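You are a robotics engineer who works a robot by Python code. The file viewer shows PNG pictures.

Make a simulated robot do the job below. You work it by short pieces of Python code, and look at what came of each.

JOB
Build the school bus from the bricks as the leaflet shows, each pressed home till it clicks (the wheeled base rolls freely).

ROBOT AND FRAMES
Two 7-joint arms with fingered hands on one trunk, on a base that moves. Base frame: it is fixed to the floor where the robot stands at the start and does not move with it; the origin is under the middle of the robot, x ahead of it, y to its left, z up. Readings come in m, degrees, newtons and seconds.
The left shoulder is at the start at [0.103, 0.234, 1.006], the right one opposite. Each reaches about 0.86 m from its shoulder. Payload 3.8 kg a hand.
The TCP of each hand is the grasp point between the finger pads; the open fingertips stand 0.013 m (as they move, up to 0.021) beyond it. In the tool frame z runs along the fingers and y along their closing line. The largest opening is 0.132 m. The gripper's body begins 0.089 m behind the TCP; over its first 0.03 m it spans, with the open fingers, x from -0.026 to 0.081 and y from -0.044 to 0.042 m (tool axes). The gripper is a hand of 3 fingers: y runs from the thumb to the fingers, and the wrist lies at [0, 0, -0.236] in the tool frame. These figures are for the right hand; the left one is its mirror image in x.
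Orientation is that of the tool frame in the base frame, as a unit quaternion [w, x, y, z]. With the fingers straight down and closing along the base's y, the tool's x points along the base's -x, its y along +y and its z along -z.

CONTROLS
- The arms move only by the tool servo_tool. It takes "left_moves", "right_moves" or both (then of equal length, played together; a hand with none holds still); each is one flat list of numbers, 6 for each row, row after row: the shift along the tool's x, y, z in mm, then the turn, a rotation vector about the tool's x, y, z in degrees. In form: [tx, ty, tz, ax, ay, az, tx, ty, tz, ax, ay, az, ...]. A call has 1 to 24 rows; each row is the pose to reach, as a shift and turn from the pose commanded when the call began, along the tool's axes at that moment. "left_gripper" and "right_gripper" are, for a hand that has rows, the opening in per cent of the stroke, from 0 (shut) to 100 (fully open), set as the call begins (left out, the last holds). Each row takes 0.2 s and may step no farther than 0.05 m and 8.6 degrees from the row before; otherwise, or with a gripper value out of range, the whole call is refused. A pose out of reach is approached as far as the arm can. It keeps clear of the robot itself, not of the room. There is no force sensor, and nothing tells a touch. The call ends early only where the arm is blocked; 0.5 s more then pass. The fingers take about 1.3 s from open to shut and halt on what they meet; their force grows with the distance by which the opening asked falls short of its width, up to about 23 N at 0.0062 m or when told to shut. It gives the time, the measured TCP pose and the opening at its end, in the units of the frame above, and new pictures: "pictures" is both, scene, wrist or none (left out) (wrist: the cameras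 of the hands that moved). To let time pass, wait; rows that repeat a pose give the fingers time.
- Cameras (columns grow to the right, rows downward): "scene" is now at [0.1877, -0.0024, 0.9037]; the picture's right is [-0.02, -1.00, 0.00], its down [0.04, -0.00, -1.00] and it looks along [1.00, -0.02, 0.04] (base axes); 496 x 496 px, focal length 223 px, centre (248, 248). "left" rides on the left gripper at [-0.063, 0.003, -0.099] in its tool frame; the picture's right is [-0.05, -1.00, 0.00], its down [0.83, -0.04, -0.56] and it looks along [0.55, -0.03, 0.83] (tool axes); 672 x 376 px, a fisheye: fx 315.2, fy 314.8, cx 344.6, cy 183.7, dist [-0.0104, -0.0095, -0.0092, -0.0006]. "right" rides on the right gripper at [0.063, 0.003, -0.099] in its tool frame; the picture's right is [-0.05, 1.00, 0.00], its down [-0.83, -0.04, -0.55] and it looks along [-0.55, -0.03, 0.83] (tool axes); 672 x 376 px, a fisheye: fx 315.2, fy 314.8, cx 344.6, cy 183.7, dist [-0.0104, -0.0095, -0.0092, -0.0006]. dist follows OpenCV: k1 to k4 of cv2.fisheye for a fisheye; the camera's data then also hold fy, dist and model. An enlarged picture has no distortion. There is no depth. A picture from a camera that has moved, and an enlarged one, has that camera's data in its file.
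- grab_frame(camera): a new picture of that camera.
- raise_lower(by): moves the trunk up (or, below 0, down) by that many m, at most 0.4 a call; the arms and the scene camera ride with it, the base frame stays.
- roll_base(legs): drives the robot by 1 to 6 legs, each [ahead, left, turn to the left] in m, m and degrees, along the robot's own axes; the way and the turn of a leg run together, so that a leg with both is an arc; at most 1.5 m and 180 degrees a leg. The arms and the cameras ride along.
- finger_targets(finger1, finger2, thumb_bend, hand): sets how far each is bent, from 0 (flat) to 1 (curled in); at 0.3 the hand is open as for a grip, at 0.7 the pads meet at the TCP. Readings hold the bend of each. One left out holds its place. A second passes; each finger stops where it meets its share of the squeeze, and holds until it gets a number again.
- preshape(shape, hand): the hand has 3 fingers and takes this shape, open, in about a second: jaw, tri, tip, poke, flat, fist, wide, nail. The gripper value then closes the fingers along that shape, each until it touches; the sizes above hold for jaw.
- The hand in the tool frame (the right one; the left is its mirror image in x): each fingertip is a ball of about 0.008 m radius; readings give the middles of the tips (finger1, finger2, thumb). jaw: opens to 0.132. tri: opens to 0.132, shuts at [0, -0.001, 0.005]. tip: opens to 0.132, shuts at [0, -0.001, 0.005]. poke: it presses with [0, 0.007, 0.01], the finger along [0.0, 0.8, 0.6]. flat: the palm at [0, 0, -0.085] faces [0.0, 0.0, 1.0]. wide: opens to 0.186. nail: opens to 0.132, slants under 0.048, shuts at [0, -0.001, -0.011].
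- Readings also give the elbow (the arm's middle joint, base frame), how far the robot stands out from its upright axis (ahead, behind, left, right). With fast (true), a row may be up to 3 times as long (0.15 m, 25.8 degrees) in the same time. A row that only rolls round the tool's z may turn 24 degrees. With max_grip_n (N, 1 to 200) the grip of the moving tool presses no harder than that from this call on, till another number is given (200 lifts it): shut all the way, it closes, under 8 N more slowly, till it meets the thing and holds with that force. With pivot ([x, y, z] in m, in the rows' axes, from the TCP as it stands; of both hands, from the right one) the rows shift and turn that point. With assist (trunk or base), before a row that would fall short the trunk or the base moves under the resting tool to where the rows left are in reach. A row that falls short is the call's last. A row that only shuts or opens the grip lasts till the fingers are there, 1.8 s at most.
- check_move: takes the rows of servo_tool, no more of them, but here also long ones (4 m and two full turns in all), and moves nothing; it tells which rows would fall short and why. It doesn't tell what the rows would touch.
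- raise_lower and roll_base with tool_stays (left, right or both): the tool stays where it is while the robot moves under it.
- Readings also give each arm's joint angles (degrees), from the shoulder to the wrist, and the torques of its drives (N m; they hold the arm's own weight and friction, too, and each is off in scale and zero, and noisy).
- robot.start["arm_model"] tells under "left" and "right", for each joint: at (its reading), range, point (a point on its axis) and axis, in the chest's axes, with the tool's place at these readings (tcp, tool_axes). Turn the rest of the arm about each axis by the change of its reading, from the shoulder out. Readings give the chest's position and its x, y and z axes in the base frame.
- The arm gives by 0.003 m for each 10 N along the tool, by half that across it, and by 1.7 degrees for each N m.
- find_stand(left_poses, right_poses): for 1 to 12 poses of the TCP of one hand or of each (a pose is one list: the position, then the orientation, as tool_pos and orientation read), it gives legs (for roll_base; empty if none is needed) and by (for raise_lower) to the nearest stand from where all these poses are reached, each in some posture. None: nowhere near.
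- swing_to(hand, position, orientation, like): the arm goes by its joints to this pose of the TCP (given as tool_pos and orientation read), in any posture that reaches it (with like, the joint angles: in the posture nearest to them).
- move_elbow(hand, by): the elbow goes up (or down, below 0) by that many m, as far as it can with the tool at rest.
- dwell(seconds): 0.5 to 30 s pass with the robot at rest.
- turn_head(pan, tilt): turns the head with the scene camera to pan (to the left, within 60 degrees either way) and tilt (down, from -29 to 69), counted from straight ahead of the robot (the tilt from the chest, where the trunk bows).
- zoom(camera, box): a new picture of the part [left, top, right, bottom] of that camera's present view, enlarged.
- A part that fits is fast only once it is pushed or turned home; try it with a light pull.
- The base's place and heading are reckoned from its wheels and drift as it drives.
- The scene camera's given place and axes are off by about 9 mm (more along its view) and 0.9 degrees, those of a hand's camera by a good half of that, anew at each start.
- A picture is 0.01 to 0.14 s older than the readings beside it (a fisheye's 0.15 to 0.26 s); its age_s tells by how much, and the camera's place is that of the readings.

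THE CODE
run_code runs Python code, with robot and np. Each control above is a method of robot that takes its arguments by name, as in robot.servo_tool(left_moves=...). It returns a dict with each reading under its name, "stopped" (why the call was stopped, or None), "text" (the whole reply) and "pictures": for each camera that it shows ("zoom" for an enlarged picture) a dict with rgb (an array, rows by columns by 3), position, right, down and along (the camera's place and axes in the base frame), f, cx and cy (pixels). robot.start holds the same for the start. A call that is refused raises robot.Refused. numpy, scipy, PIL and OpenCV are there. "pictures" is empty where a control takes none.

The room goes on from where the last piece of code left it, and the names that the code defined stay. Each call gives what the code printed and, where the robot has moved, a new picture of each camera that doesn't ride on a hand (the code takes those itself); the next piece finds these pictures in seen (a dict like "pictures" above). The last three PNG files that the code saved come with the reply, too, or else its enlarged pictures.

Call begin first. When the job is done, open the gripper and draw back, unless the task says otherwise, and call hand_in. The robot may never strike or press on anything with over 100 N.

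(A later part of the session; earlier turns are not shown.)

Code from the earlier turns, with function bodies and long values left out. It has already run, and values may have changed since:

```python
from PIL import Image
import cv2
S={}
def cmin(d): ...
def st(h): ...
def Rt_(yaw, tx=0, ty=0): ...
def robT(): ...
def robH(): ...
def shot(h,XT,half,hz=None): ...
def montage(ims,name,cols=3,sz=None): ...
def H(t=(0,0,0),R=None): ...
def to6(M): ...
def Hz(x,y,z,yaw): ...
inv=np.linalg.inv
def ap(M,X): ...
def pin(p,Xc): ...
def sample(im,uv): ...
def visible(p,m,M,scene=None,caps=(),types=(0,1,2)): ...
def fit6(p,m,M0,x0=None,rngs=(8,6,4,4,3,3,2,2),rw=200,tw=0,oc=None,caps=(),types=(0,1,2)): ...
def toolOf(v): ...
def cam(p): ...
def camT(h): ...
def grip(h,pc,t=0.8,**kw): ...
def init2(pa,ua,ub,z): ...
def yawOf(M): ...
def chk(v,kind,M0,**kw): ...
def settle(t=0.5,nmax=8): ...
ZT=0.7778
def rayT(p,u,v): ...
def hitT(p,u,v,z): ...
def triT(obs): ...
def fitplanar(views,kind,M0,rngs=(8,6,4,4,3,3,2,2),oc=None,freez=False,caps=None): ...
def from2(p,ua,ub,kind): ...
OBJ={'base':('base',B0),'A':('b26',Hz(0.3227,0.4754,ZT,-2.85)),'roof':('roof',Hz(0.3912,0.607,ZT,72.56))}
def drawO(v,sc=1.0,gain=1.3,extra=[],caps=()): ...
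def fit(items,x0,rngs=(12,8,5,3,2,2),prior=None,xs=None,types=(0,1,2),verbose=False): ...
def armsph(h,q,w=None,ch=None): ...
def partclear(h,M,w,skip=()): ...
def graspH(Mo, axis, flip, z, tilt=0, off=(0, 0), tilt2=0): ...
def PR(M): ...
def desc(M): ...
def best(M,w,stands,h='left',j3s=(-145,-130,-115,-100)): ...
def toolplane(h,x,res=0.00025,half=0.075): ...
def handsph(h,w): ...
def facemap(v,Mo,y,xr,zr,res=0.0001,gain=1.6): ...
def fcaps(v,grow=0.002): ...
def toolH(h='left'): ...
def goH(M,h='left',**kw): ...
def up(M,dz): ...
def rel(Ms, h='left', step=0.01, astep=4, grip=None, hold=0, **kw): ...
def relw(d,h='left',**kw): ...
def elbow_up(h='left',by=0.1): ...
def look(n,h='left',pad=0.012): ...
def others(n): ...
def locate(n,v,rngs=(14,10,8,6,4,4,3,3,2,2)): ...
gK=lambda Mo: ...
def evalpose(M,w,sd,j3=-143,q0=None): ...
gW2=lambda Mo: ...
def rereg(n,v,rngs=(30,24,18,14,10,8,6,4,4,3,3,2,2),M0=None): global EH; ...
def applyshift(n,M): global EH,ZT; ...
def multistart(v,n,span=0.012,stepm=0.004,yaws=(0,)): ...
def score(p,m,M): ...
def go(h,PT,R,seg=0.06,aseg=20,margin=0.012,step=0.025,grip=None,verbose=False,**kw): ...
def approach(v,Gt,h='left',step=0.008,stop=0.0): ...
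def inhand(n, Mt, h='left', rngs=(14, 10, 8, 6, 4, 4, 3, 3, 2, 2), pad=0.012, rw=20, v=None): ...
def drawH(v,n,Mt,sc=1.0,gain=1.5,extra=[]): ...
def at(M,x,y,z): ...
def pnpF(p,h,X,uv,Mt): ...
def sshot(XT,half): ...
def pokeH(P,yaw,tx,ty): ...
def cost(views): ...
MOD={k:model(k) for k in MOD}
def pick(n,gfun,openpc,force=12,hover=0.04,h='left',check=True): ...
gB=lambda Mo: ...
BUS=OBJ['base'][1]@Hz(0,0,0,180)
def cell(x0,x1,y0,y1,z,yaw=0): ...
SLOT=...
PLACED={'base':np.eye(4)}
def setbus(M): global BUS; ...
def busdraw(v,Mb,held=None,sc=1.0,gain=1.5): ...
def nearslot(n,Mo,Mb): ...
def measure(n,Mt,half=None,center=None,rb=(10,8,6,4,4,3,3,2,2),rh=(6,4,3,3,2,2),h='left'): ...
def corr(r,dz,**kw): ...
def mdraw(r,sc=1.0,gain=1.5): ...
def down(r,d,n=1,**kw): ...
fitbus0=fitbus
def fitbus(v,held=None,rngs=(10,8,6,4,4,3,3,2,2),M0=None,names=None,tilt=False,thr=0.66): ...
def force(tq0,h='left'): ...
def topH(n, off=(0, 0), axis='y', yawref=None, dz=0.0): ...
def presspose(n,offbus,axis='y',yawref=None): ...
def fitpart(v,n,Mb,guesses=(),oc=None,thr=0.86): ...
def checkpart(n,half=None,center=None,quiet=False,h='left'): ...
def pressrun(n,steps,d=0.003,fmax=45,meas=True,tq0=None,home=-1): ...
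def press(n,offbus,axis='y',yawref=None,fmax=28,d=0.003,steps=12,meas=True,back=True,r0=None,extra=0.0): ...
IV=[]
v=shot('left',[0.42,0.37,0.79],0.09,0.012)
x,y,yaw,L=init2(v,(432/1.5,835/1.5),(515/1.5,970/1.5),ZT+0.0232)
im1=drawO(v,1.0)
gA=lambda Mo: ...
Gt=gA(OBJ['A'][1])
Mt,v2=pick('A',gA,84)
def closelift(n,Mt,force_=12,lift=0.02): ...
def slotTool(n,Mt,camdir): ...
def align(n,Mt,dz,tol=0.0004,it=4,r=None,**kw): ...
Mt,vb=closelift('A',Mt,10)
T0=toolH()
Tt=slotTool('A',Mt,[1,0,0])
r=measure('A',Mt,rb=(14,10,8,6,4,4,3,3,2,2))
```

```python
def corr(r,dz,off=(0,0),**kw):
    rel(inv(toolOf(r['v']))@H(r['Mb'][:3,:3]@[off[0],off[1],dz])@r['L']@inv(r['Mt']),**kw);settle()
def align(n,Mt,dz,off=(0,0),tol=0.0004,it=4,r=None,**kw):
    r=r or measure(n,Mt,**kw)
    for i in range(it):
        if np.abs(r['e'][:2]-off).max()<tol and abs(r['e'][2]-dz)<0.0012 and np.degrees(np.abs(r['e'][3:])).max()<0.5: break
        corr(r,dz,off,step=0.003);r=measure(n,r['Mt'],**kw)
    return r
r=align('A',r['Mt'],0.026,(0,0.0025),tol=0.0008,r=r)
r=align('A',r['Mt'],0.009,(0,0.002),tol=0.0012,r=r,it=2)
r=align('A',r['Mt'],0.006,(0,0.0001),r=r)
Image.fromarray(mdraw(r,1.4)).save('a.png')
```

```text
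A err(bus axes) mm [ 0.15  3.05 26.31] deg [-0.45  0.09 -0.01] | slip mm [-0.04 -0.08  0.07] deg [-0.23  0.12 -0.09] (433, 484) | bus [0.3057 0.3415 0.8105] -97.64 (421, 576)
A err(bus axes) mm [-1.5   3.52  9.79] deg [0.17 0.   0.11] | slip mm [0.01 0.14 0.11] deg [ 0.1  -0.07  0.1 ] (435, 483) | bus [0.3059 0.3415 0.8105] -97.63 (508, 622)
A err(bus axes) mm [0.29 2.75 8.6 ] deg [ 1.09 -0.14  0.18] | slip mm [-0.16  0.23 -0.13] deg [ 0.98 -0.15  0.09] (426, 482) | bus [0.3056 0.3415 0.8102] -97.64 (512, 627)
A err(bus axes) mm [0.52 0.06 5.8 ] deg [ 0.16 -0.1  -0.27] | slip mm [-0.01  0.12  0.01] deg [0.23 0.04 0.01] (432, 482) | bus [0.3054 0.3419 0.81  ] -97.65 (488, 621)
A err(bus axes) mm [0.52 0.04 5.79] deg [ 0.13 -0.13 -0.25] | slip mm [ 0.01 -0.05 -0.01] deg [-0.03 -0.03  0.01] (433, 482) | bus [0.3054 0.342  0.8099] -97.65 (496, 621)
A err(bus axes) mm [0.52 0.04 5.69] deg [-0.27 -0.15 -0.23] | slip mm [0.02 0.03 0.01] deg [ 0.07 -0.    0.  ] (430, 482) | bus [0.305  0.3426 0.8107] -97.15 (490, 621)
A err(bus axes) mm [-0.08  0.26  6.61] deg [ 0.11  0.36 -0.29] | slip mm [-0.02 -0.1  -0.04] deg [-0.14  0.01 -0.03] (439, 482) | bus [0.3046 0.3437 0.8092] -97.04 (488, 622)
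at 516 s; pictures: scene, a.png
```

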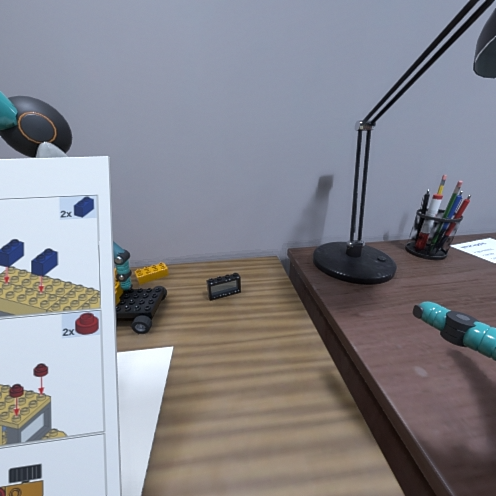

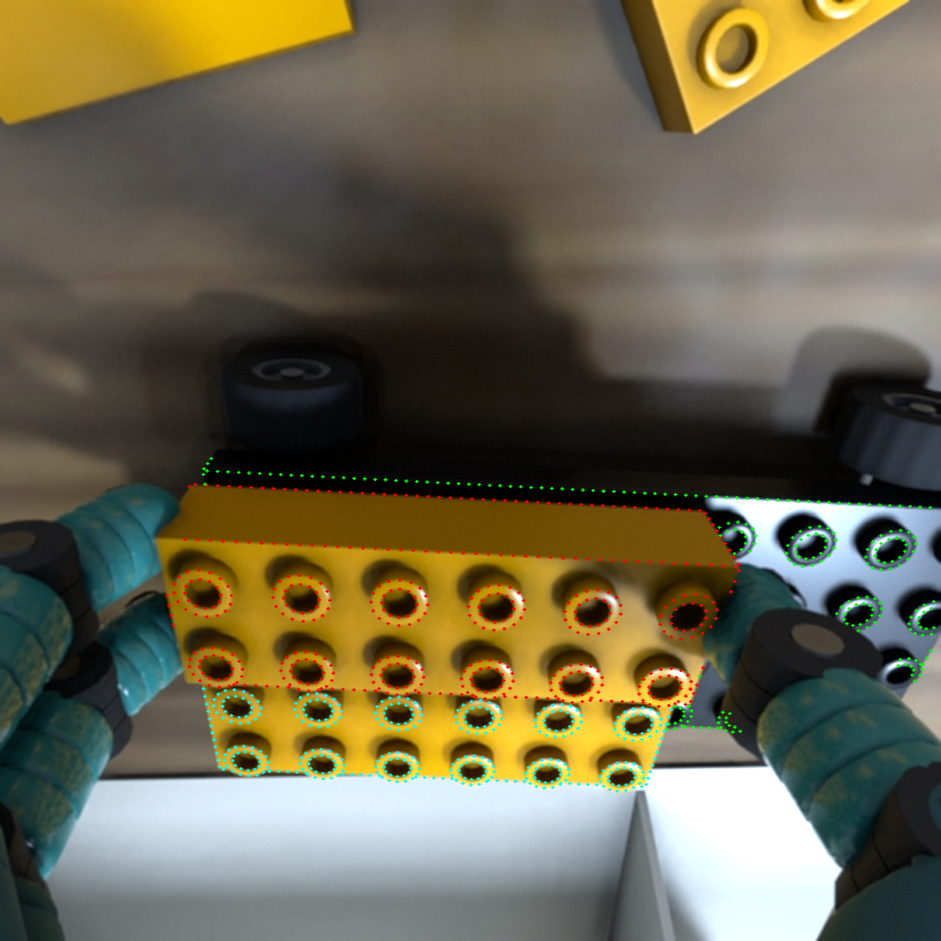

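```python
relw([0,0,-0.001],step=0.001);settle();tq0=list(S['left_joint torques'])
def down(r,d,n=1,tq0=None,**kw):
    for i in range(n):
        relw([0,0,-d],step=0.001);settle();r=measure(r['n'],r['Mt'],rb=(6,4,3,2,2),**kw);print('   F',force(tq0) if tq0 else '','w',S['left_width'])
    return r
r=down(r,0.003,2,tq0)
grip('left',0,max_grip_n=20)
r=down(r,0.003,2,tq0)
Image.fromarray(mdraw(r,1.2)).save('a.png')
```

```text
A err(bus axes) mm [0.05 0.43 4.03] deg [ 0.28  0.29 -0.28] | slip mm [-0.    0.1   0.39] deg [ 0.06 -0.05  0.12] (442, 482) | bus [0.3051 0.3431 0.8103] -96.9 (476, 617)
   F 4.1 w 0.0892
A err(bus axes) mm [0.03 0.44 3.86] deg [-0.    0.17 -0.22] | slip mm [ 0.04 -0.05  0.45] deg [-0.35 -0.02  0.  ] (441, 482) | bus [0.3044 0.343  0.8108] -96.95 (483, 616)
   F 7.3 w 0.089
A err(bus axes) mm [0.01 0.47 3.79] deg [-0.28  0.3  -0.27] | slip mm [ 0.08 -0.14  0.54] deg [-0.42  0.23 -0.02] (435, 481) | bus [0.3053 0.3415 0.811 ] -96.92 (462, 614)
   F 11.8 w 0.0864
A err(bus axes) mm [0.01 0.45 3.63] deg [-0.82  0.31 -0.28] | slip mm [-0.13 -0.22  0.56] deg [-0.6   0.08 -0.04] (435, 482) | bus [0.305  0.3404 0.8101] -96.9 (457, 611)
   F 16.7 w 0.0862
at 527 s; pictures: scene, a.png
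```

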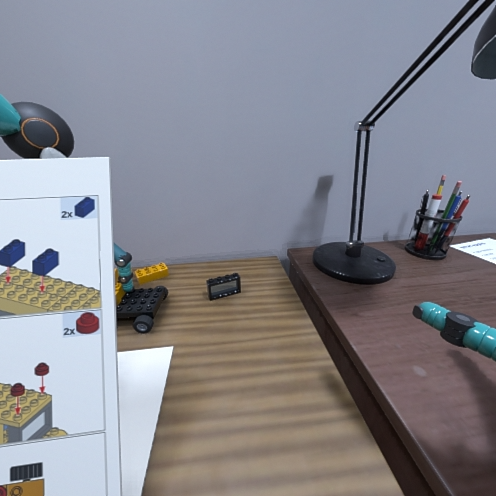

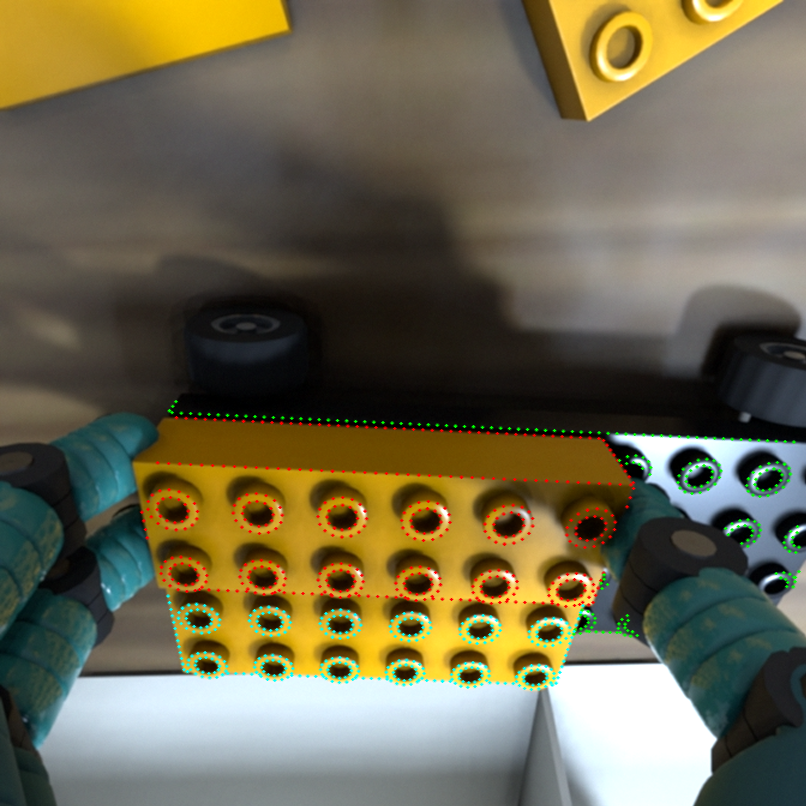

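```python
def release(n,r,unload,pcs,lift=0.03):
    relw([0,0,unload],step=0.0015);settle();r=measure(n,r['Mt'],rb=(6,4,3,2,2))
    OBJ[n]=(OBJ[n][0],BUS@inv(r['Mb'])@toolOf(r['v'])@r['Mt'])
    for pc in pcs: grip('left',pc)
    relw([0,0,lift],step=0.006);settle();return checkpart(n)
r=release('A',r,0.008,(76,82))
grip('left',0,max_grip_n=23)
r=press('A',(0.0,0.0),axis='x',fmax=32,d=0.004,steps=9)
Image.fromarray(mdraw(r,1.2)).save('a.png')
```

```text
A err(bus axes) mm [-0.    0.39  3.54] deg [-0.85  0.24 -0.22] | slip mm [ 0.07  0.32 -1.06] deg [ 0.34 -0.09  0.11] (430, 481) | bus [0.3051 0.3425 0.8099] -96.81 (481, 615)
A seat(bus axes) mm [-0.    0.19  3.29] deg [-0.76  0.08 -0.07] (473, 525) | bus [0.3043 0.3433 0.8098] -96.84 (598, 699)
A seat(bus axes) mm [0.27 0.83 3.13] deg [-0.51 -0.23 -0.42] (252, 287) | bus [0.3041 0.3434 0.8099] -96.34 (294, 411)
  F 2.3 tcpz 0.8497 tips [ 0.001   0.0043  0.0014  0.0037 -0.0018  0.0017]
A seat(bus axes) mm [0.21 0.69 3.39] deg [-0.56  0.16 -0.35] (209, 228) | bus [0.3047 0.3423 0.8109] -96.5 (288, 401)
  F 7.5 tcpz 0.8486 tips [ 0.0002  0.0032 -0.0002  0.0031 -0.0018  0.0017]
A seat(bus axes) mm [0.17 0.89 3.56] deg [-0.53  0.16 -0.42] (201, 222) | bus [0.3046 0.3424 0.8105] -96.42 (295, 420)
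  F 13.2 tcpz 0.8482 tips [ 0.0002  0.0032 -0.0002  0.0031 -0.0011  0.0008]
A seat(bus axes) mm [0.08 0.93 3.48] deg [-0.55 -0.08 -0.38] (188, 211) | bus [0.3043 0.3392 0.8103] -96.39 (278, 406)
  F 19.7 tcpz 0.8469 tips [-0.0009  0.0039 -0.0011  0.0022 -0.0011  0.0008]
A seat(bus axes) mm [0.12 0.5  3.16] deg [-0.74 -0.12 -0.16] (188, 211) | bus [0.3043 0.3397 0.8105] -96.65 (322, 441)
  F 24.5 tcpz 0.8458 tips [-0.0009  0.0039 -0.0011  0.0022 -0.0026  0.0006]
A seat(bus axes) mm [0.11 0.39 1.98] deg [-1.78 -1.44 -0.11] (185, 209) | bus [0.3043 0.3387 0.8098] -96.66 (322, 422)
  F 26.2 tcpz 0.8434 tips [-0.0034  0.0013 -0.0028  0.0022 -0.0026  0.0006]
A seat(bus axes) mm [0.14 0.17 0.75] deg [-1.61  0.02 -0.05] (188, 204) | bus [0.3048 0.3363 0.8099] -96.83 (325, 428)
  F 34.4 tcpz 0.8433 tips [-0.0034  0.0013 -0.0025  0.001  -0.0043  0.0016]
A seat(bus axes) mm [0.08 0.11 0.64] deg [-1.56 -0.16  0.04] (184, 204) | bus [0.3043 0.3349 0.8092] -96.96 (333, 432)
A seat(bus axes) mm [-1.31  0.61  2.02] deg [-1.49  2.34 -0.94] (160, 303) | bus [0.3048 0.3333 0.8095] -97.05 (231, 447)
at 567 s; pictures: scene, a.png
```

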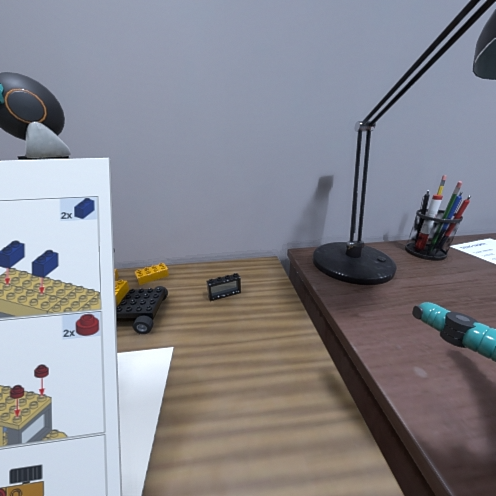

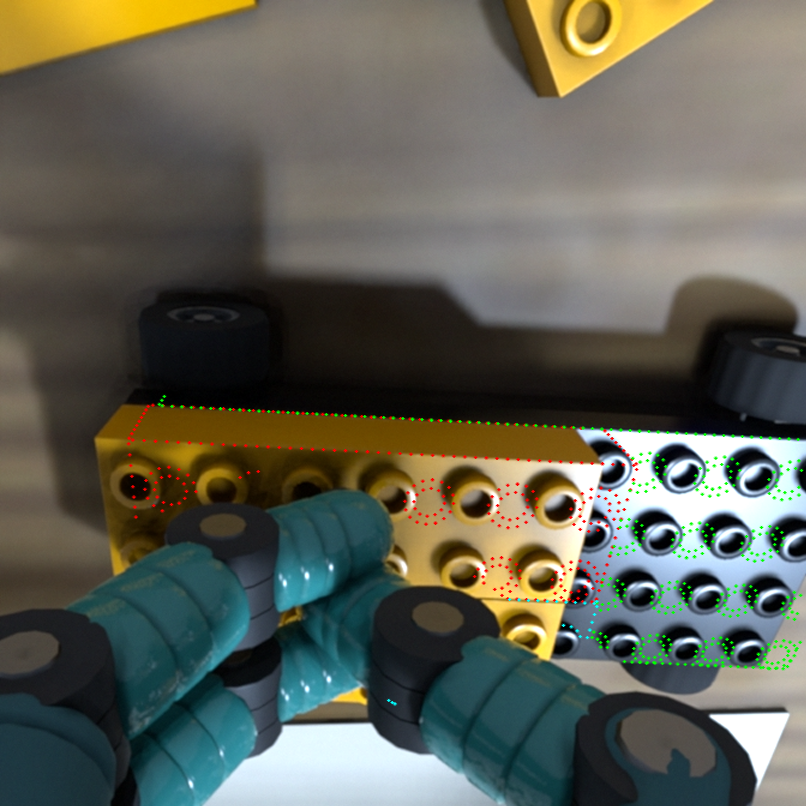

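```python
def rollscore(v,M,extra=()):
    Ci=inv(cam(v));return [(MOD[OBJ[k][0]],Ci@M@L) for k,L in list(PLACED.items())+list(extra)]
def findroll(v,held=None,extra=(),span=0.014):
    # coarse search along the rolling direction, by edge strength at the visible model points
    score(v,MOD['red'],H([0,0,1]));Ci=inv(cam(v));caps=fcaps(v);lst=rollscore(v,BUS,extra);P=[];W=[]
    for k,(m,M) in enumerate(lst):
        idx=visible(v,m,M,[o for j,o in enumerate(lst) if j!=k]+([held] if held else []),caps)
        T_=m['T'][idx]@(inv(Ci@BUS)@M)[:3,:3].T
        P.append(ap(inv(Ci@BUS)@M,m['X'][idx]));W.append(np.sqrt(1-T_[:,0]**2+1e-9)*np.where(m['ty'][idx]==0,3,1))
    P=np.vstack(P);W=np.concatenate(W);ds=np.arange(-span,span+1e-6,0.0005)
    sc=np.array([(sample(v['gm'],pin(v,ap(Ci@BUS@H([d,0,0]),P))[None])[0]*W).sum()/W.sum() for d in ds])
    pk=[i for i in range(1,len(ds)-1) if sc[i]>=sc[i-1] and sc[i]>sc[i+1]];pk.sort(key=lambda i:-sc[i]*(1-2*abs(ds[i])));return [ds[i] for i in pk[:3]]
fitbus1=fitbus
def fitbus(v,held=None,rngs=(10,8,6,4,4,3,3,2,2),M0=None,names=None,tilt=False,thr=0.66,extra=()):
    Mb,q=fitbus0(v,held,rngs,M0,names,tilt);bst=(Mb,q)
    if q[0]/q[1]<thr:
        for d in findroll(v,None if extra else held,extra)[:2]:
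            M2,q2=fitbus0(v,held if not extra else (held[0],inv(cam(v))@BUS@H([d,0,0])@extra[0][1]),(8,6,4,3,3,2,2),BUS@H([d,0,0]),names,tilt)
            if q2[0]/q2[1]>bst[1][0]/bst[1][1]: bst=(M2,q2)
        if bst[1][0]/bst[1][1]<thr: 
            b2=fitbus1(v,held,(4,3,2,2),bst[0],names,tilt,thr)
            if b2[1][0]/b2[1][1]>bst[1][0]/bst[1][1]: bst=b2
    return bst
def checkpart(n,half=None,center=None,quiet=False,h='left'):
    m=MOD[OBJ[n][0]];Mo=OBJ[n][1];was=PLACED.pop(n,None)
    try:
        v=shot(h,Mo[:3,3]+[0,0,0.006] if center is None else center,max(m['a']+0.02,0.045) if half is None else half,0.016);Ci=inv(cam(v))
        Mb,qb=fitbus(v,(m,Ci@Mo),extra=[(n,inv(BUS)@Mo)])
        Mh,qh=fitpart(v,n,Mb,[Mb@inv(BUS)@Mo],oc=[(MOD[OBJ[k][0]],Ci@Mb@L) for k,L in PLACED.items()])
        Mb,qb=fitbus1(v,(m,Mh),rngs=(4,3,2,2),M0=Mb)
        Mo=cam(v)@Mh;L=nearslot(n,Mo,Mb);e=to6(inv(Mb@H(SLOT[n][:3,3]))@Mo@H(R=(inv(L)@Mb)[:3,:3]))
        print('%s seat(bus axes) mm %s deg %s'%(n,(e[:3]*1000).round(2),np.degrees(e[3:]).round(2)),qh,'| bus',Mb[:3,3].round(4),round(yawOf(Mb),2),qb)
    finally:
        if was is not None: PLACED[n]=was
    Mk=Mb.copy();Mk[2,3]=BUS[2,3];setbus(Mk)
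    if was is None: OBJ[n]=(OBJ[n][0],BUS@inv(Mb)@Mo)
    return dict(v=v,Mt=camT(h)@Mh,Mb=Mb,L=L,e=e,Mh=Mh,n=n)
OBJ['A']=('b26',nearslot('A',OBJ['A'][1],BUS))
r=checkpart('A');Image.fromarray(mdraw(r,1.2)).save('a.png')
```

```text
A seat(bus axes) mm [-0.08  0.24  1.04] deg [-1.49 -0.11  0.04] (263, 294) | bus [0.3057 0.3405 0.8097] -97.02 (390, 484)
at 567 s; pictures: a.png
```

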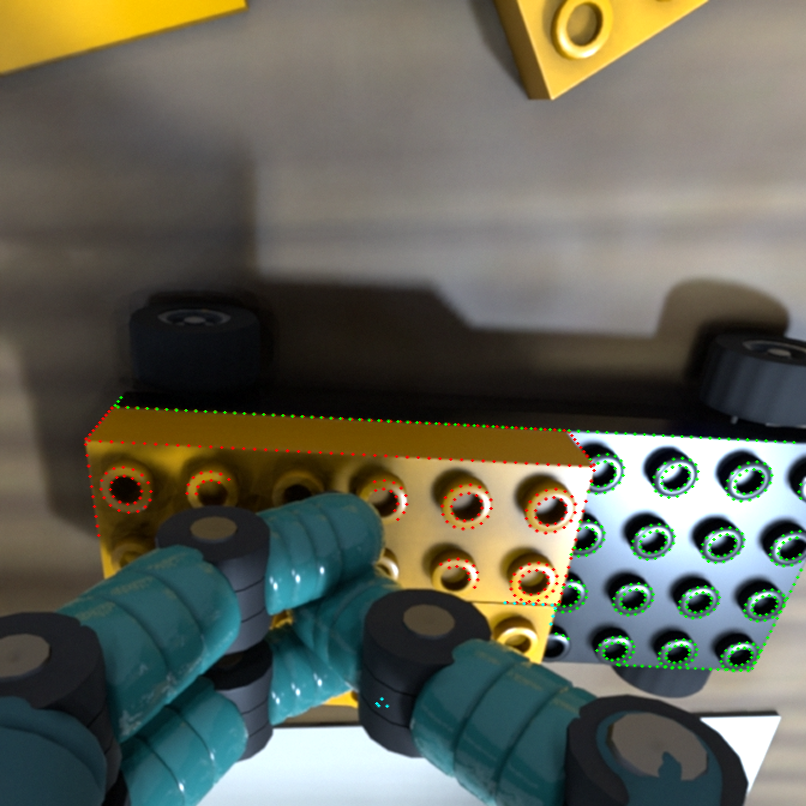

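```python
Tp=presspose('A',(0,-0.005),'y',yawref=np.array([0,1.,0]));print(desc(Tp));print(goH(up(Tp,0.015)));settle()
r=press('A',(0.0,-0.005),axis='y',fmax=30,d=0.004,steps=9)
Image.fromarray(mdraw(r,1.2)).save('a.png')
```

```text
p [0.3206 0.3709 0.8456] z [ 0.  0. -1.] cam side [-0.12 -0.99 -0.  ]
True
A seat(bus axes) mm [-0.05  0.21  1.57] deg [-1.66  0.77 -0.13] (194, 199) | bus [0.3043 0.3417 0.8095] -97.0 (506, 587)
  F 0.2 tcpz 0.8486 tips [ 0.0005  0.0027 -0.0014  0.0027 -0.0009  0.001 ]
A seat(bus axes) mm [0.05 0.17 0.94] deg [-1.77  0.22 -0.09] (211, 226) | bus [0.305  0.3421 0.8102] -97.0 (482, 574)
  F 2.9 tcpz 0.8459 tips [-0.001   0.0034 -0.0014  0.0027 -0.0009  0.001 ]
A seat(bus axes) mm [0.02 0.24 0.97] deg [-1.66  0.3  -0.15] (212, 232) | bus [0.3042 0.3405 0.8098] -96.91 (478, 570)
  F 9.3 tcpz 0.8454 tips [-0.001   0.0034 -0.0014  0.0027 -0.0009  0.001 ]
A seat(bus axes) mm [0.03 0.24 0.89] deg [-1.58  0.21 -0.14] (212, 231) | bus [0.3052 0.3391 0.8103] -96.94 (474, 573)
  F 14.4 tcpz 0.8453 tips [-0.001   0.0034 -0.0012  0.002  -0.0009  0.001 ]
A seat(bus axes) mm [0.02 0.23 0.87] deg [-1.61  0.22 -0.13] (217, 230) | bus [0.3052 0.3391 0.8103] -96.95 (481, 579)
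  F 20.9 tcpz 0.8436 tips [-0.0008  0.0021 -0.0012  0.002  -0.0009  0.001 ]
A seat(bus axes) mm [-0.    0.36  0.39] deg [ 0.32  0.15 -0.11] (214, 230) | bus [0.3045 0.3375 0.8089] -96.93 (472, 570)
  F 27.6 tcpz 0.8445 tips [-0.0008  0.0021 -0.0012  0.002  -0.0009  0.001 ]
A seat(bus axes) mm [-0.03  0.4   0.38] deg [ 0.4   0.4  -0.14] (218, 234) | bus [0.3043 0.3378 0.8101] -97.03 (472, 572)
  F 33.9 tcpz 0.8416 tips [-0.0064 -0.0005 -0.0065 -0.0015 -0.0002 -0.0003]
A seat(bus axes) mm [-0.02  0.3   0.14] deg [ 0.32  0.22 -0.07] (212, 237) | bus [0.3038 0.3368 0.8106] -97.05 (473, 565)
A seat(bus axes) mm [-0.13  0.36  0.43] deg [ 0.43  0.53 -0.12] (193, 198) | bus [0.3032 0.3411 0.8106] -96.0 (489, 580)
at 598 s; pictures: scene, a.png
```

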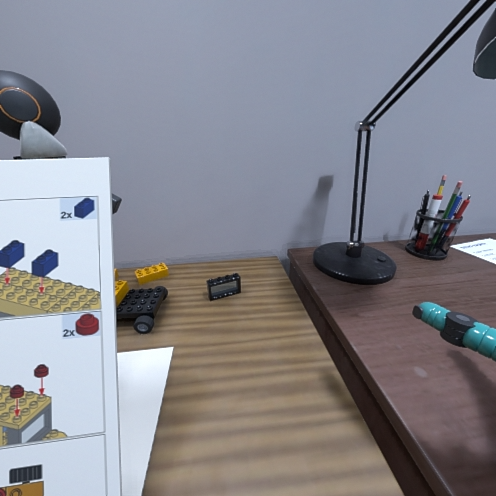

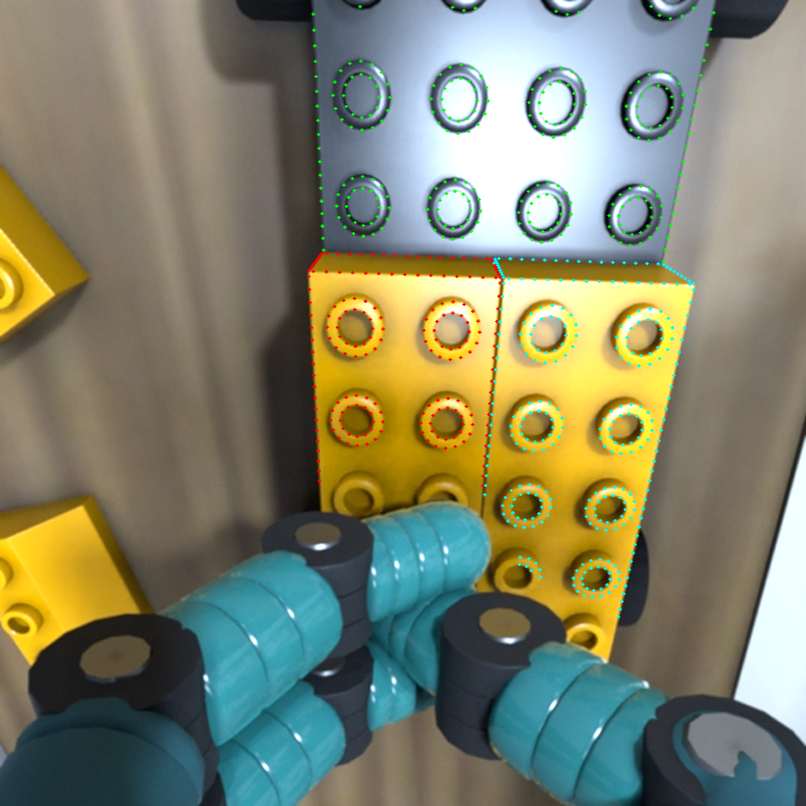

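```python
relw([0,0,0.03],step=0.01);grip('left',70)
IV=[];ims=[]
for PT,R,cz in [([0.305,0.29,0.865],Rt_(-96,0,20),[0.016,0,0.012]),([0.345,0.375,0.865],Rt_(-6,-10,0),None),([0.31,0.47,0.86],Rt_(84,0,-15),[-0.08,0,0.01])]:
    print(go('left',PT,R,aseg=25));settle()
    r=checkpart('A');IV.append(r)
    ims.append(shot('left',ap(BUS,np.array([cz]))[0],0.036,0.012)['rgb'] if cz else r['v']['rgb'])
montage([np.clip(i*1.4,0,255).astype(np.uint8) for i in ims],'m.png',3,600)
```

```text
True
A seat(bus axes) mm [-0.26  0.1  -0.07] deg [ 0.07  0.03 -0.02] (451, 472) | bus [0.3035 0.3412 0.8099] -96.05 (819, 933)
True
A seat(bus axes) mm [0.04 0.09 0.09] deg [-0.03 -0.03 -0.02] (468, 509) | bus [0.3035 0.3413 0.8104] -96.01 (492, 621)
True
A seat(bus axes) mm [ 0.78  0.28 -0.3 ] deg [ 0.22 -0.22  0.02] (417, 473) | bus [0.3037 0.3407 0.8112] -96.11 (552, 752)
at 621 s; pictures: scene, m.png
```

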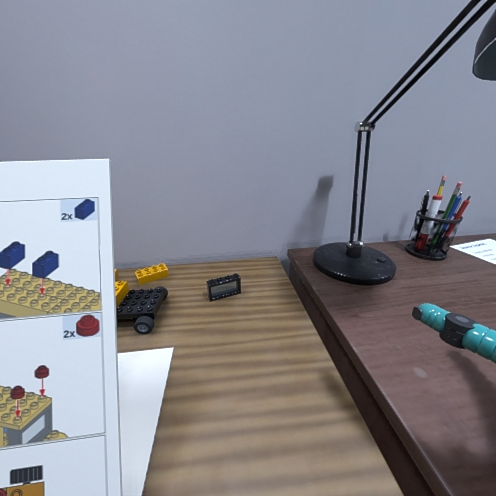

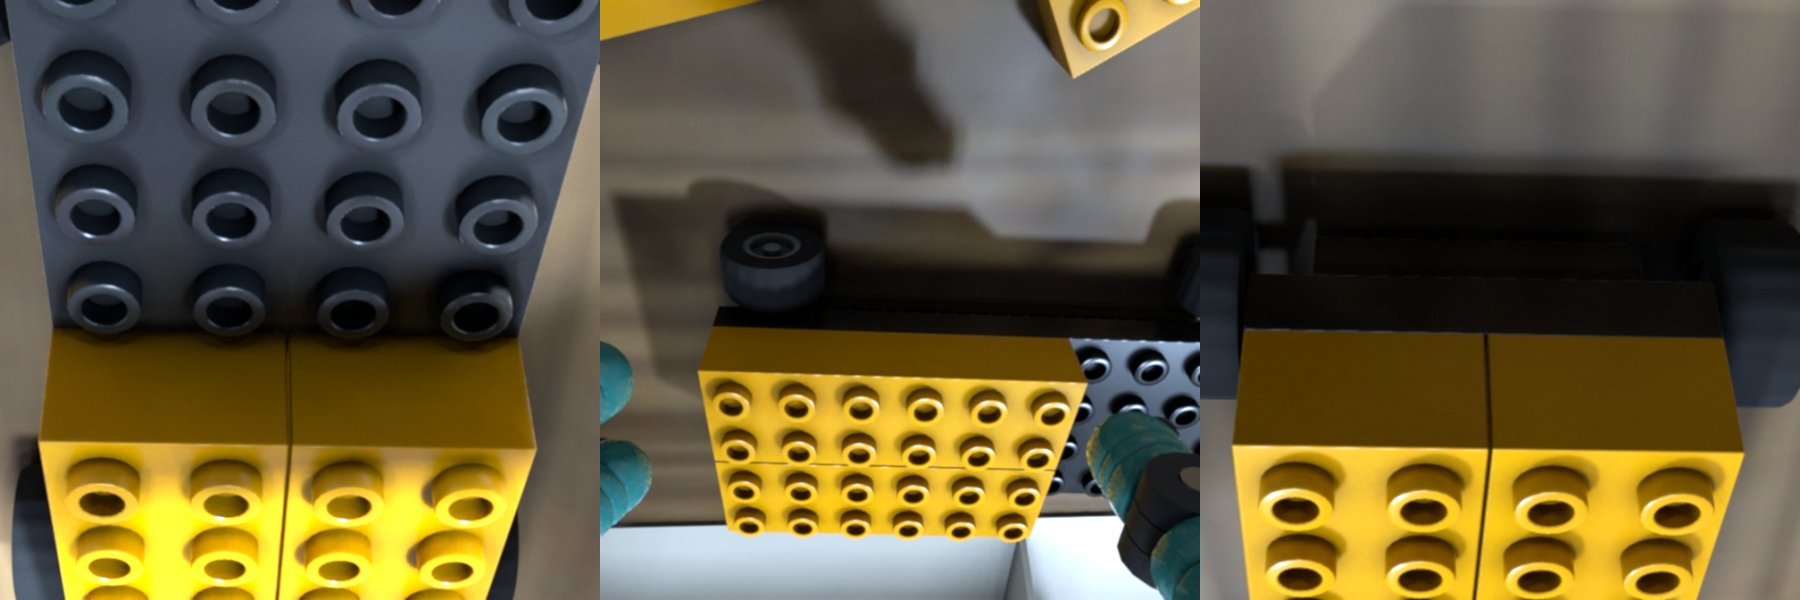

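```python
PLACED['A']=inv(IV[0]['Mb'])@IV[0]['L'];setbus(BUS)
def evalall(Mg,w,sd=None,j3s=(-140,-120,-100),dzs=(0,0.04)):
    sd=sd or (*robT(),robH());out=[]
    for j3 in j3s:
        o=None
        for j7 in(-150,-50,50,150):
            a=[evalpose(up(Mg,dz),w,sd,j3,q0=[100,70,j3,80,-60,50,j7]) for dz in dzs]
            if min(x[0] for x in a)>-1: o=(j3,min(a,key=lambda x:x[0])[:2],int(a[0][2][6]),int(a[0][2][3]));break
        out.append(o)
    return out
for n,off in(('C',(0,0)),('slope',(0,0.004))):
  for flip in(1,-1):
    for tilt in(8,12,-20):
        Mg=graspH(OBJ[n][1],'x',flip,0.013,tilt,off=off)
        if Mg[0,2]>0: print(n,flip,tilt,desc(Mg),cmin(partclear('left',Mg,0.076,[n])),evalall(Mg,0.076))
```

```text
C 1 8 p [0.4212 0.3051 0.7958] z [ 0.12  0.06 -0.99] cam side [-0.89 -0.44 -0.14] ('slope', 0.026) [(-140, (0.015, 'back'), 159, 65), (-120, (0.015, 'back'), 167, 65), (-100, (0.015, 'back'), 169, 65)]
C 1 12 p [0.4209 0.305  0.7957] z [ 0.19  0.09 -0.98] cam side [-0.88 -0.43 -0.21] ('slope', 0.026) [(-140, (0.017, 'back'), 169, 69), None, None]
C -1 -20 p [0.4203 0.3047 0.7955] z [ 0.31  0.15 -0.94] cam side [0.84 0.41 0.34] ('base', 0.013) [(-140, (0.014, 'back'), 10, 76), (-120, (0.014, 'back'), 11, 76), (-100, (0.014, 'back'), 8, 76)]
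slope 1 8 p [0.4273 0.4148 0.7958] z [ 0.14  0.02 -0.99] cam side [-0.98 -0.13 -0.14] ('C', 0.013) [(-140, (0.014, 'back'), 129, 69), (-120, (0.014, 'back'), 137, 70), (-100, (0.014, 'back'), 140, 70)]
slope 1 12 p [0.427  0.4148 0.7957] z [ 0.21  0.03 -0.98] cam side [-0.97 -0.13 -0.21] ('C', 0.013) [(-140, (0.022, 'back'), 139, 75), (-120, (0.022, 'back'), 145, 75), (-100, (0.022, 'back'), 147, 75)]
slope -1 -20 p [0.4263 0.4147 0.7955] z [ 0.34  0.05 -0.94] cam side [0.93 0.13 0.34] ('C', 0.015) [(-140, (0.008, 'back'), -13, 83), (-120, (0.008, 'back'), -14, 84), (-100, (0.008, 'back'), -17, 84)]
at 621 s; pictures: none, as the robot has not moved
```

```python
gC=lambda Mo:graspH(Mo,'x',1,0.0135,8)
Gt=gC(OBJ['C'][1]);grip('left',60)
print(go('left',[0.34,0.38,0.90],Rt_(130)));elbow_up()
print(goH(H([-0.03,0,0.07])@Gt));elbow_up()
print(goH(up(Gt,0.045)));settle();st('left')
Mt,v2=pick('C',gC,60)
Image.fromarray(drawH(v2,'C',Mt)).save('a.png')
```

```text
True
left T [0.3399 0.3789 0.9006] z [ 0.003 -0.003 -1.   ] yaw 129.7 elb [0.158 0.514 1.331] w 0.0785 q [122.9, 65.6, -144.7, 93.2, -53.4, 45.7, 81.9] ('back', 0.086)
True
left T [0.3901 0.3062 0.8648] z [ 0.123  0.061 -0.99 ] yaw -153.8 elb [0.186 0.425 1.301] w 0.0785 q [116.8, 48.3, -143.6, 80.9, -53.2, 40.9, 166.6] ('back', 0.045)
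True
left T [0.4204 0.3036 0.8435] z [ 0.125  0.062 -0.99 ] yaw -153.8 elb [0.197 0.42  1.262] w 0.0785 q [109.8, 46.8, -138.1, 70.3, -53.0, 44.6, 162.1] ('back', 0.015)
C xyz [0.4213 0.3066 0.7781] yaw -63.82 tilt(zaxis) [0. 0.] shift mm [-0.6  1.2  0.3] [(297, 366)]
parts ('slope', 0.024)
left T [0.4223 0.3068 0.7959] z [ 0.127  0.058 -0.99 ] yaw -153.8 elb [0.202 0.414 1.227] w 0.0796 q [103.6, 44.1, -137.3, 65.6, -53.0, 41.6, 161.1] ('back', 0.013)
C xyz [0.4208 0.307  0.7775] yaw -63.81 tilt(zaxis) [0. 0.] shift mm [-0.5  0.4 -0.3] [(285, 353)]
err in tool mm [-1.68 -0.48 -0.97] [ 0.14 -0.02  0.06]
C xyz [0.4216 0.3073 0.7782] yaw -63.71 tilt(zaxis) [0. 0.] shift mm [0.3 0.7 0.4] [(289, 353)]
err in tool mm [ 0.38  0.02 -0.31]
at 640 s; pictures: scene, a.png
```

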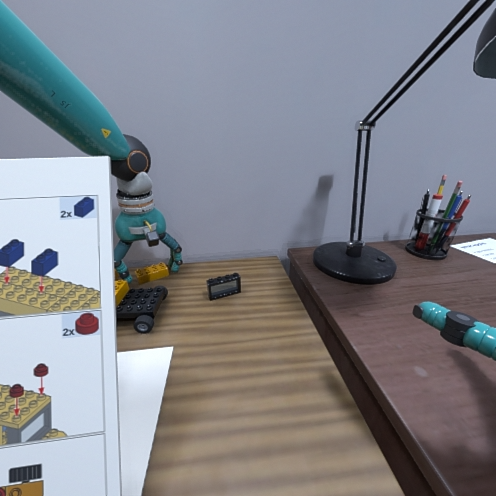

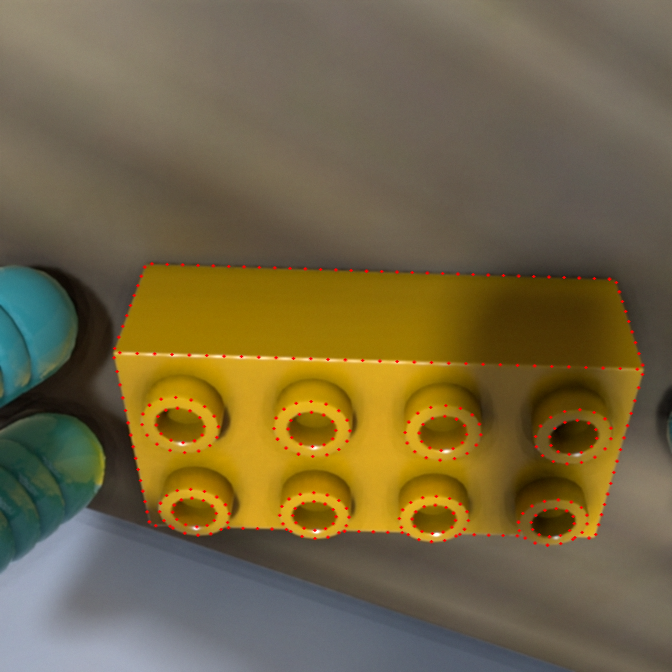

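```python
Mt,vb=closelift('C',Mt,10)
T0=toolH();print(goH(at(T0,0.40,0.30,0.875)))
Tt=slotTool('C',Mt,[0,1,0]);print(desc(Tt))
print(goH(at(Tt,*Tt[:2,3],0.875)));print(goH(H(BUS[:3,:3]@[0.0025,0,0.028])@Tt));settle();st('left')
r=measure('C',Mt,rb=(14,10,8,6,4,4,3,3,2,2))
r=align('C',r['Mt'],0.026,(0.0025,0),tol=0.001,r=r)
Image.fromarray(mdraw(r,1.3)).save('a.png')
```

```text
width 0.0585
inhand C d mm [-0.31  0.33  0.09] deg [ 0.86 -0.02  0.44] (305, 325) | world xyz [0.4217 0.3075 0.7784] yaw -63.28 tilt(zaxis) [-0.77 -0.35]
inhand C d mm [-0.11  0.05 -0.01] deg [ 0.14 -0.04 -0.08] (298, 325) | world xyz [0.4217 0.3082 0.7987] yaw -63.35 tilt(zaxis) [-0.89 -0.56]
width 0.0584 tips in part [[0.0389, -0.0127, 0.0122], [0.0378, 0.0111, 0.0147], [-0.0385, 0.0001, 0.0144]]
True
p [0.3    0.31   0.8274] z [-0.01 -0.12 -0.99] cam side [ 0.12  0.98 -0.12]
True
True
left T [0.2994 0.3084 0.8547] z [-0.011 -0.13  -0.991] yaw 83.5 elb [0.171 0.544 1.257] w 0.0584 q [102.5, 70.1, -116.0, 100.1, -73.6, 47.9, 54.0] ('leaf', 0.074)
C err(bus axes) mm [ 3.18 -0.74 26.32] deg [-0.25  0.11  0.09] | slip mm [ 0.07 -0.29  0.04] deg [-0.43 -0.14 -0.08] (290, 325) | bus [0.304  0.3421 0.811 ] -95.95 (458, 554)
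at 655 s; pictures: scene, a.png
```

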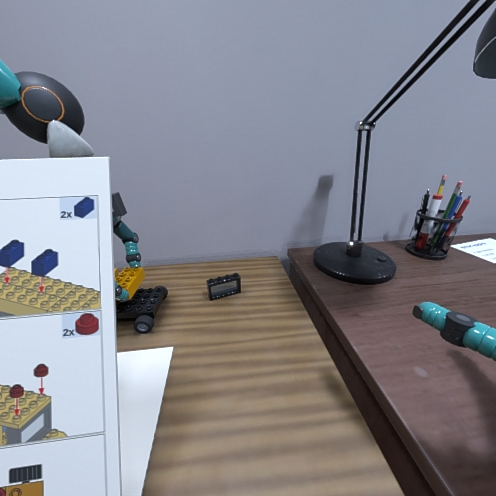

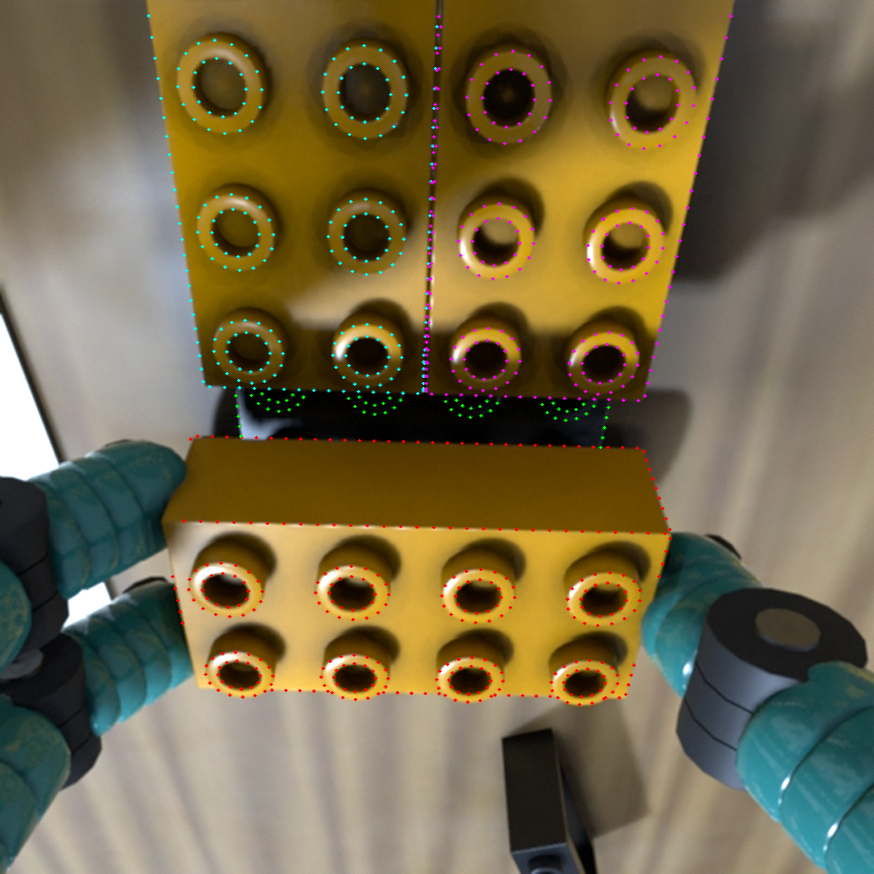

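```python
r=align('C',r['Mt'],0.008,(0.002,0),tol=0.001,r=r,it=2)
r=align('C',r['Mt'],0.0062,(0.0001,0),r=r,tol=0.00045,it=5)
Image.fromarray(mdraw(r,1.2)).save('a.png')
```

```text
C err(bus axes) mm [ 2.29 -1.2   8.18] deg [-0.25  1.22  0.11] | slip mm [-0.05 -0.22  0.08] deg [-1.11 -0.1  -0.02] (275, 325) | bus [0.3045 0.3418 0.81  ] -96.02 (419, 514)
C err(bus axes) mm [2.83 0.   8.16] deg [0.14 0.25 0.13] | slip mm [-0.01 -0.01  0.  ] deg [0.01 0.06 0.05] (271, 325) | bus [0.3046 0.3409 0.8101] -96.05 (414, 515)
C err(bus axes) mm [0.91 0.17 4.8 ] deg [ 0.1  -0.6  -0.41] | slip mm [-0.03  0.07  0.06] deg [0.23 0.02 0.01] (279, 325) | bus [0.3043 0.3425 0.8105] -96.07 (551, 640)
C err(bus axes) mm [ 0.24 -0.71  6.77] deg [0.2  0.13 0.12] | slip mm [-0.01 -0.14  0.03] deg [-0.24  0.04  0.02] (273, 325) | bus [0.3045 0.3429 0.81  ] -96.07 (487, 585)
C err(bus axes) mm [0.29 0.01 6.69] deg [-0.27  0.17  0.1 ] | slip mm [ 0.02 -0.    0.01] deg [ 0.02 -0.02 -0.02] (281, 325) | bus [0.3047 0.3432 0.8103] -96.09 (523, 618)
at 664 s; pictures: scene, a.png
```

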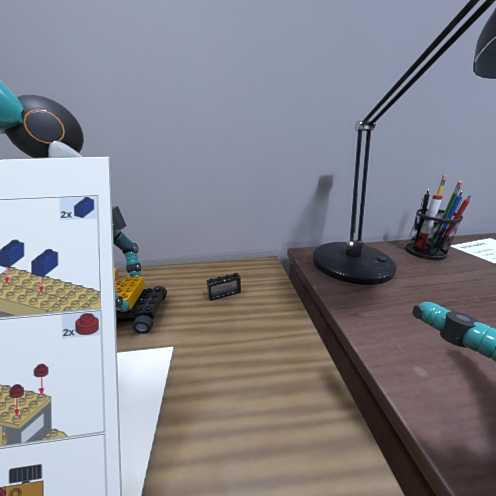

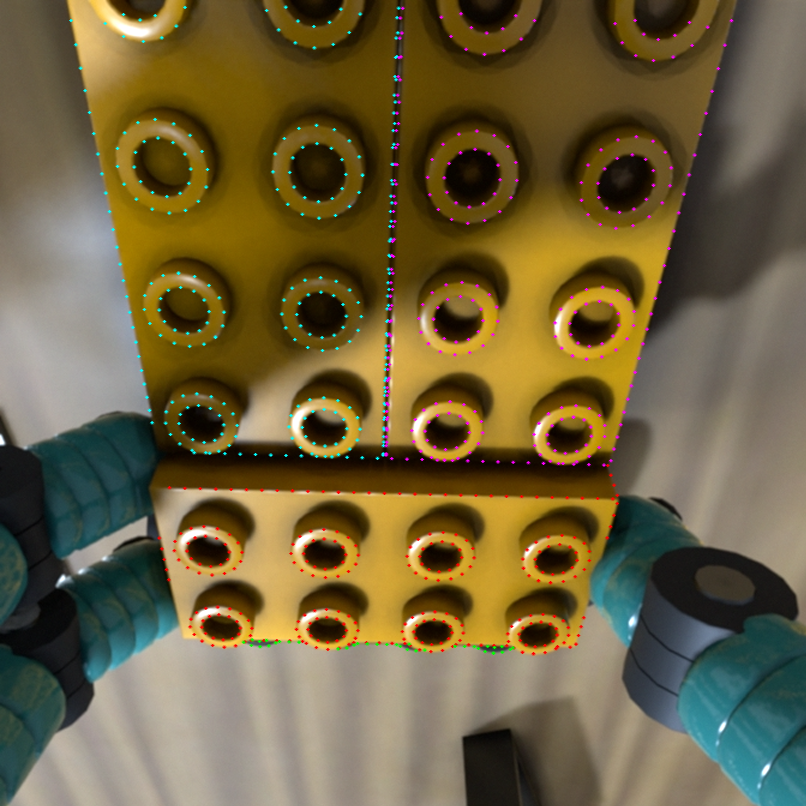

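```python
def measure(n,Mt,half=None,center=None,rb=(10,8,6,4,4,3,3,2,2),rh=(6,4,3,3,2,2),h='left',thr=0.75):
    m=MOD[OBJ[n][0]];Mw=toolH(h)@Mt
    c=Mw[:3,3]+[0,0,0.006] if center is None else np.array(center)
    v=shot(h,c,max(m['a']+0.02,0.045) if half is None else half,0.016);Ci=inv(cam(v));caps=fcaps(v)
    oc=[(MOD[OBJ[k][0]],Ci@BUS@H([0,0,-0.001])@L) for k,L in PLACED.items()]
    M0=inv(camT(h))@Mt;Mh,x,qh=fit6(v,m,M0,rngs=rh,rw=20,caps=caps,oc=oc)
    if qh[0]/qh[1]<thr:
        for d in[(0,0,.002),(0,0,-.002),(.0017,0,0),(-.0017,0,0),(0,.0017,0),(0,-.0017,0)]:
            M2,x2,q2=fit6(v,m,M0,np.r_[d,0,0,0],rngs=(10,8,6,4,3,3,2,2),rw=20,caps=caps,oc=oc)
            if q2[0]/q2[1]>qh[0]/qh[1]: Mh,x,qh=M2,x2,q2
            if qh[0]/qh[1]>thr+0.08:break
    Mt2=camT(h)@Mh
    Mb,qb=fitbus(v,(m,Mh),rngs=rb);Mo=toolOf(v)@Mt2;L=nearslot(n,Mo,Mb);e=to6(inv(Mb@H(SLOT[n][:3,3]))@Mo@H(R=(inv(L)@Mb)[:3,:3]))
    print('%s err mm %s deg %s | slip mm %s deg %s'%(n,(e[:3]*1000).round(2),np.degrees(e[3:]).round(2),(x[:3]*1000).round(1),np.degrees(x[3:]).round(1)),qh,'| bus',Mb[:3,3].round(4),round(yawOf(Mb),2),qb)
    Mk=Mb.copy();Mk[2,3]=BUS[2,3];setbus(Mk)
    return dict(v=v,Mt=Mt2,Mb=Mb,L=L,e=e,Mh=Mh,n=n)
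relw([0,0,-0.001],step=0.001);settle();tq0=list(S['left_joint torques'])
r=down(r,0.003,2,tq0)
grip('left',0,max_grip_n=20)
r=down(r,0.003,3,tq0)
Image.fromarray(mdraw(r,1.0)).save('a.png')
```

```text
C err mm [1.52 0.93 4.16] deg [-0.27  0.23  0.16] | slip mm [-0.   0.1  0.3] deg [-0.1  0.1  0.1] (266, 289) | bus [0.3044 0.3441 0.8111] -96.07 (570, 633)
   F 2.0 w 0.0586
C err mm [1.52 0.94 4.15] deg [-0.28  0.23  0.15] | slip mm [ 0.1 -0.   0.4] deg [-0.1 -0.1 -0. ] (264, 291) | bus [0.3038 0.3442 0.8109] -96.06 (558, 630)
   F 6.5 w 0.0586
C err mm [0.28 0.58 5.61] deg [-0.05 -0.06  0.31] | slip mm [ 0.2 -0.   0.7] deg [0.1 0.2 0.1] (259, 292) | bus [0.3054 0.3419 0.8091] -96.21 (295, 635)
   F 11.5 w 0.0578
C err mm [1.45 0.97 4.18] deg [-0.21  0.19  0.23] | slip mm [ 0.5 -0.1  0.6] deg [-0.3 -0.   0. ] (265, 289) | bus [0.305  0.3426 0.81  ] -96.05 (526, 625)
   F 16.0 w 0.0575
C err mm [1.46 0.99 4.12] deg [-0.21  0.35  0.23] | slip mm [-0.1 -0.   0.4] deg [-0.2 -0.2 -0. ] (262, 288) | bus [0.3047 0.3413 0.8109] -96.09 (539, 624)
   F 19.9 w 0.0578
at 677 s; pictures: scene, a.png
```

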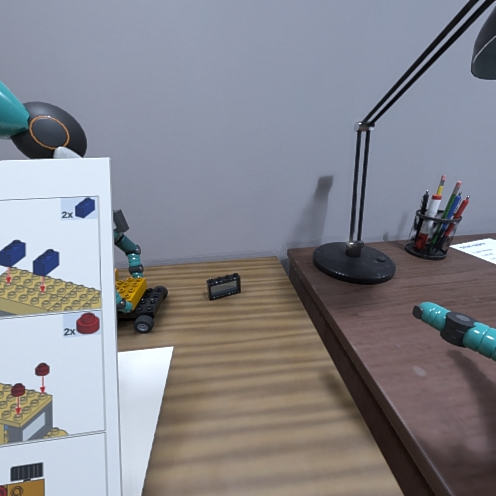

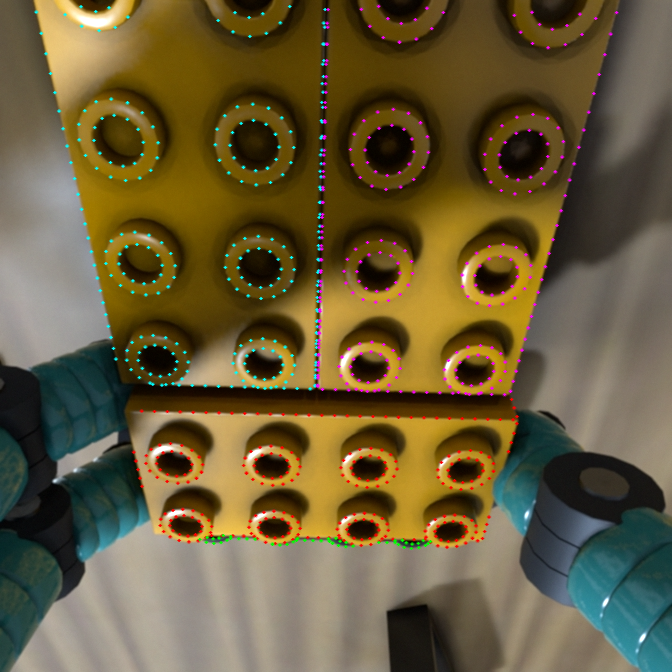

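```python
def hop(r,dz,off=(0,0),hopz=0.004):
    # lift, correct sideways and in angle, and come down again to dz
    T0=toolOf(r['v']);tgt=H(r['Mb'][:3,:3]@[off[0],off[1],dz])@r['L']@inv(r['Mt'])
    top=max(hopz,T0[2,3]-tgt[2,3])
    rel([inv(T0)@up(T0,tgt[2,3]+top-T0[2,3]),inv(T0)@up(tgt,top),inv(T0)@up(tgt,top),inv(T0)@tgt],step=0.002);settle()
def fine(n,r,dz=0.0051,off=(0,0),tol=0.00035,it=6,**kw):
    for i in range(it):
        hop(r,dz,off);r=measure(n,r['Mt'],**kw)
        if np.abs(r['e'][:2]-off).max()<tol and np.degrees(np.abs(r['e'][3:5])).max()<0.8 and np.degrees(abs(r['e'][5]))<0.45 and r['e'][2]<dz+0.001: return r,True
    return r,False
relw([0,0,0.016],step=0.002);settle();r=measure('C',r['Mt'],rh=(12,10,8,6,4,3,2,2))
r,ok=fine('C',r,off=(0.0001,0));print(ok)
```

```text
C err mm [0.91 0.03 7.33] deg [0.27 0.77 0.15] | slip mm [-0.  -0.  -1.4] deg [-0.1  0.6  0. ] (254, 289) | bus [0.3044 0.3443 0.8103] -95.99 (526, 578)
C err mm [3.63 2.   5.46] deg [0.42 0.28 0.26] | slip mm [-0. -0.  0.] deg [-0.   0.1  0. ] (260, 292) | bus [0.3049 0.3485 0.8102] -96.07 (423, 515)
C err mm [ 0.8  -1.01  5.37] deg [-0.17 -0.27 -0.27] | slip mm [ 0.   0.1 -0. ] deg [ 0.1 -0.  -0. ] (263, 289) | bus [0.3042 0.3483 0.8102] -96.07 (543, 623)
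C err mm [ 0.81 -0.6   5.32] deg [-0.11 -0.23  0.25] | slip mm [-0. -0.  0.] deg [-0.  0.  0.] (264, 289) | bus [0.3049 0.349  0.8099] -96.03 (545, 620)
C err mm [-0.17 -0.87  4.94] deg [-0.06 -0.04 -0.21] | slip mm [-0.   0.1  0. ] deg [0.3 0.1 0. ] (262, 289) | bus [0.3048 0.3492 0.8111] -96.12 (568, 660)
C err mm [1.82 1.31 6.76] deg [-0.18  0.24 -0.41] | slip mm [ 0.1 -0.1 -0. ] deg [-0.4 -0.1 -0.1] (262, 292) | bus [0.3057 0.3504 0.8092] -96.01 (245, 532)
C err mm [1.63 0.21 4.11] deg [0.02 0.37 0.27] | slip mm [0.  0.  0.3] deg [-0.2 -0.2  0.1] (263, 289) | bus [0.306  0.352  0.8103] -96.06 (564, 626)
False
at 697 s; pictures: scene, 1128_zoom.png, 1132_zoom.png, 1136_zoom.png
```

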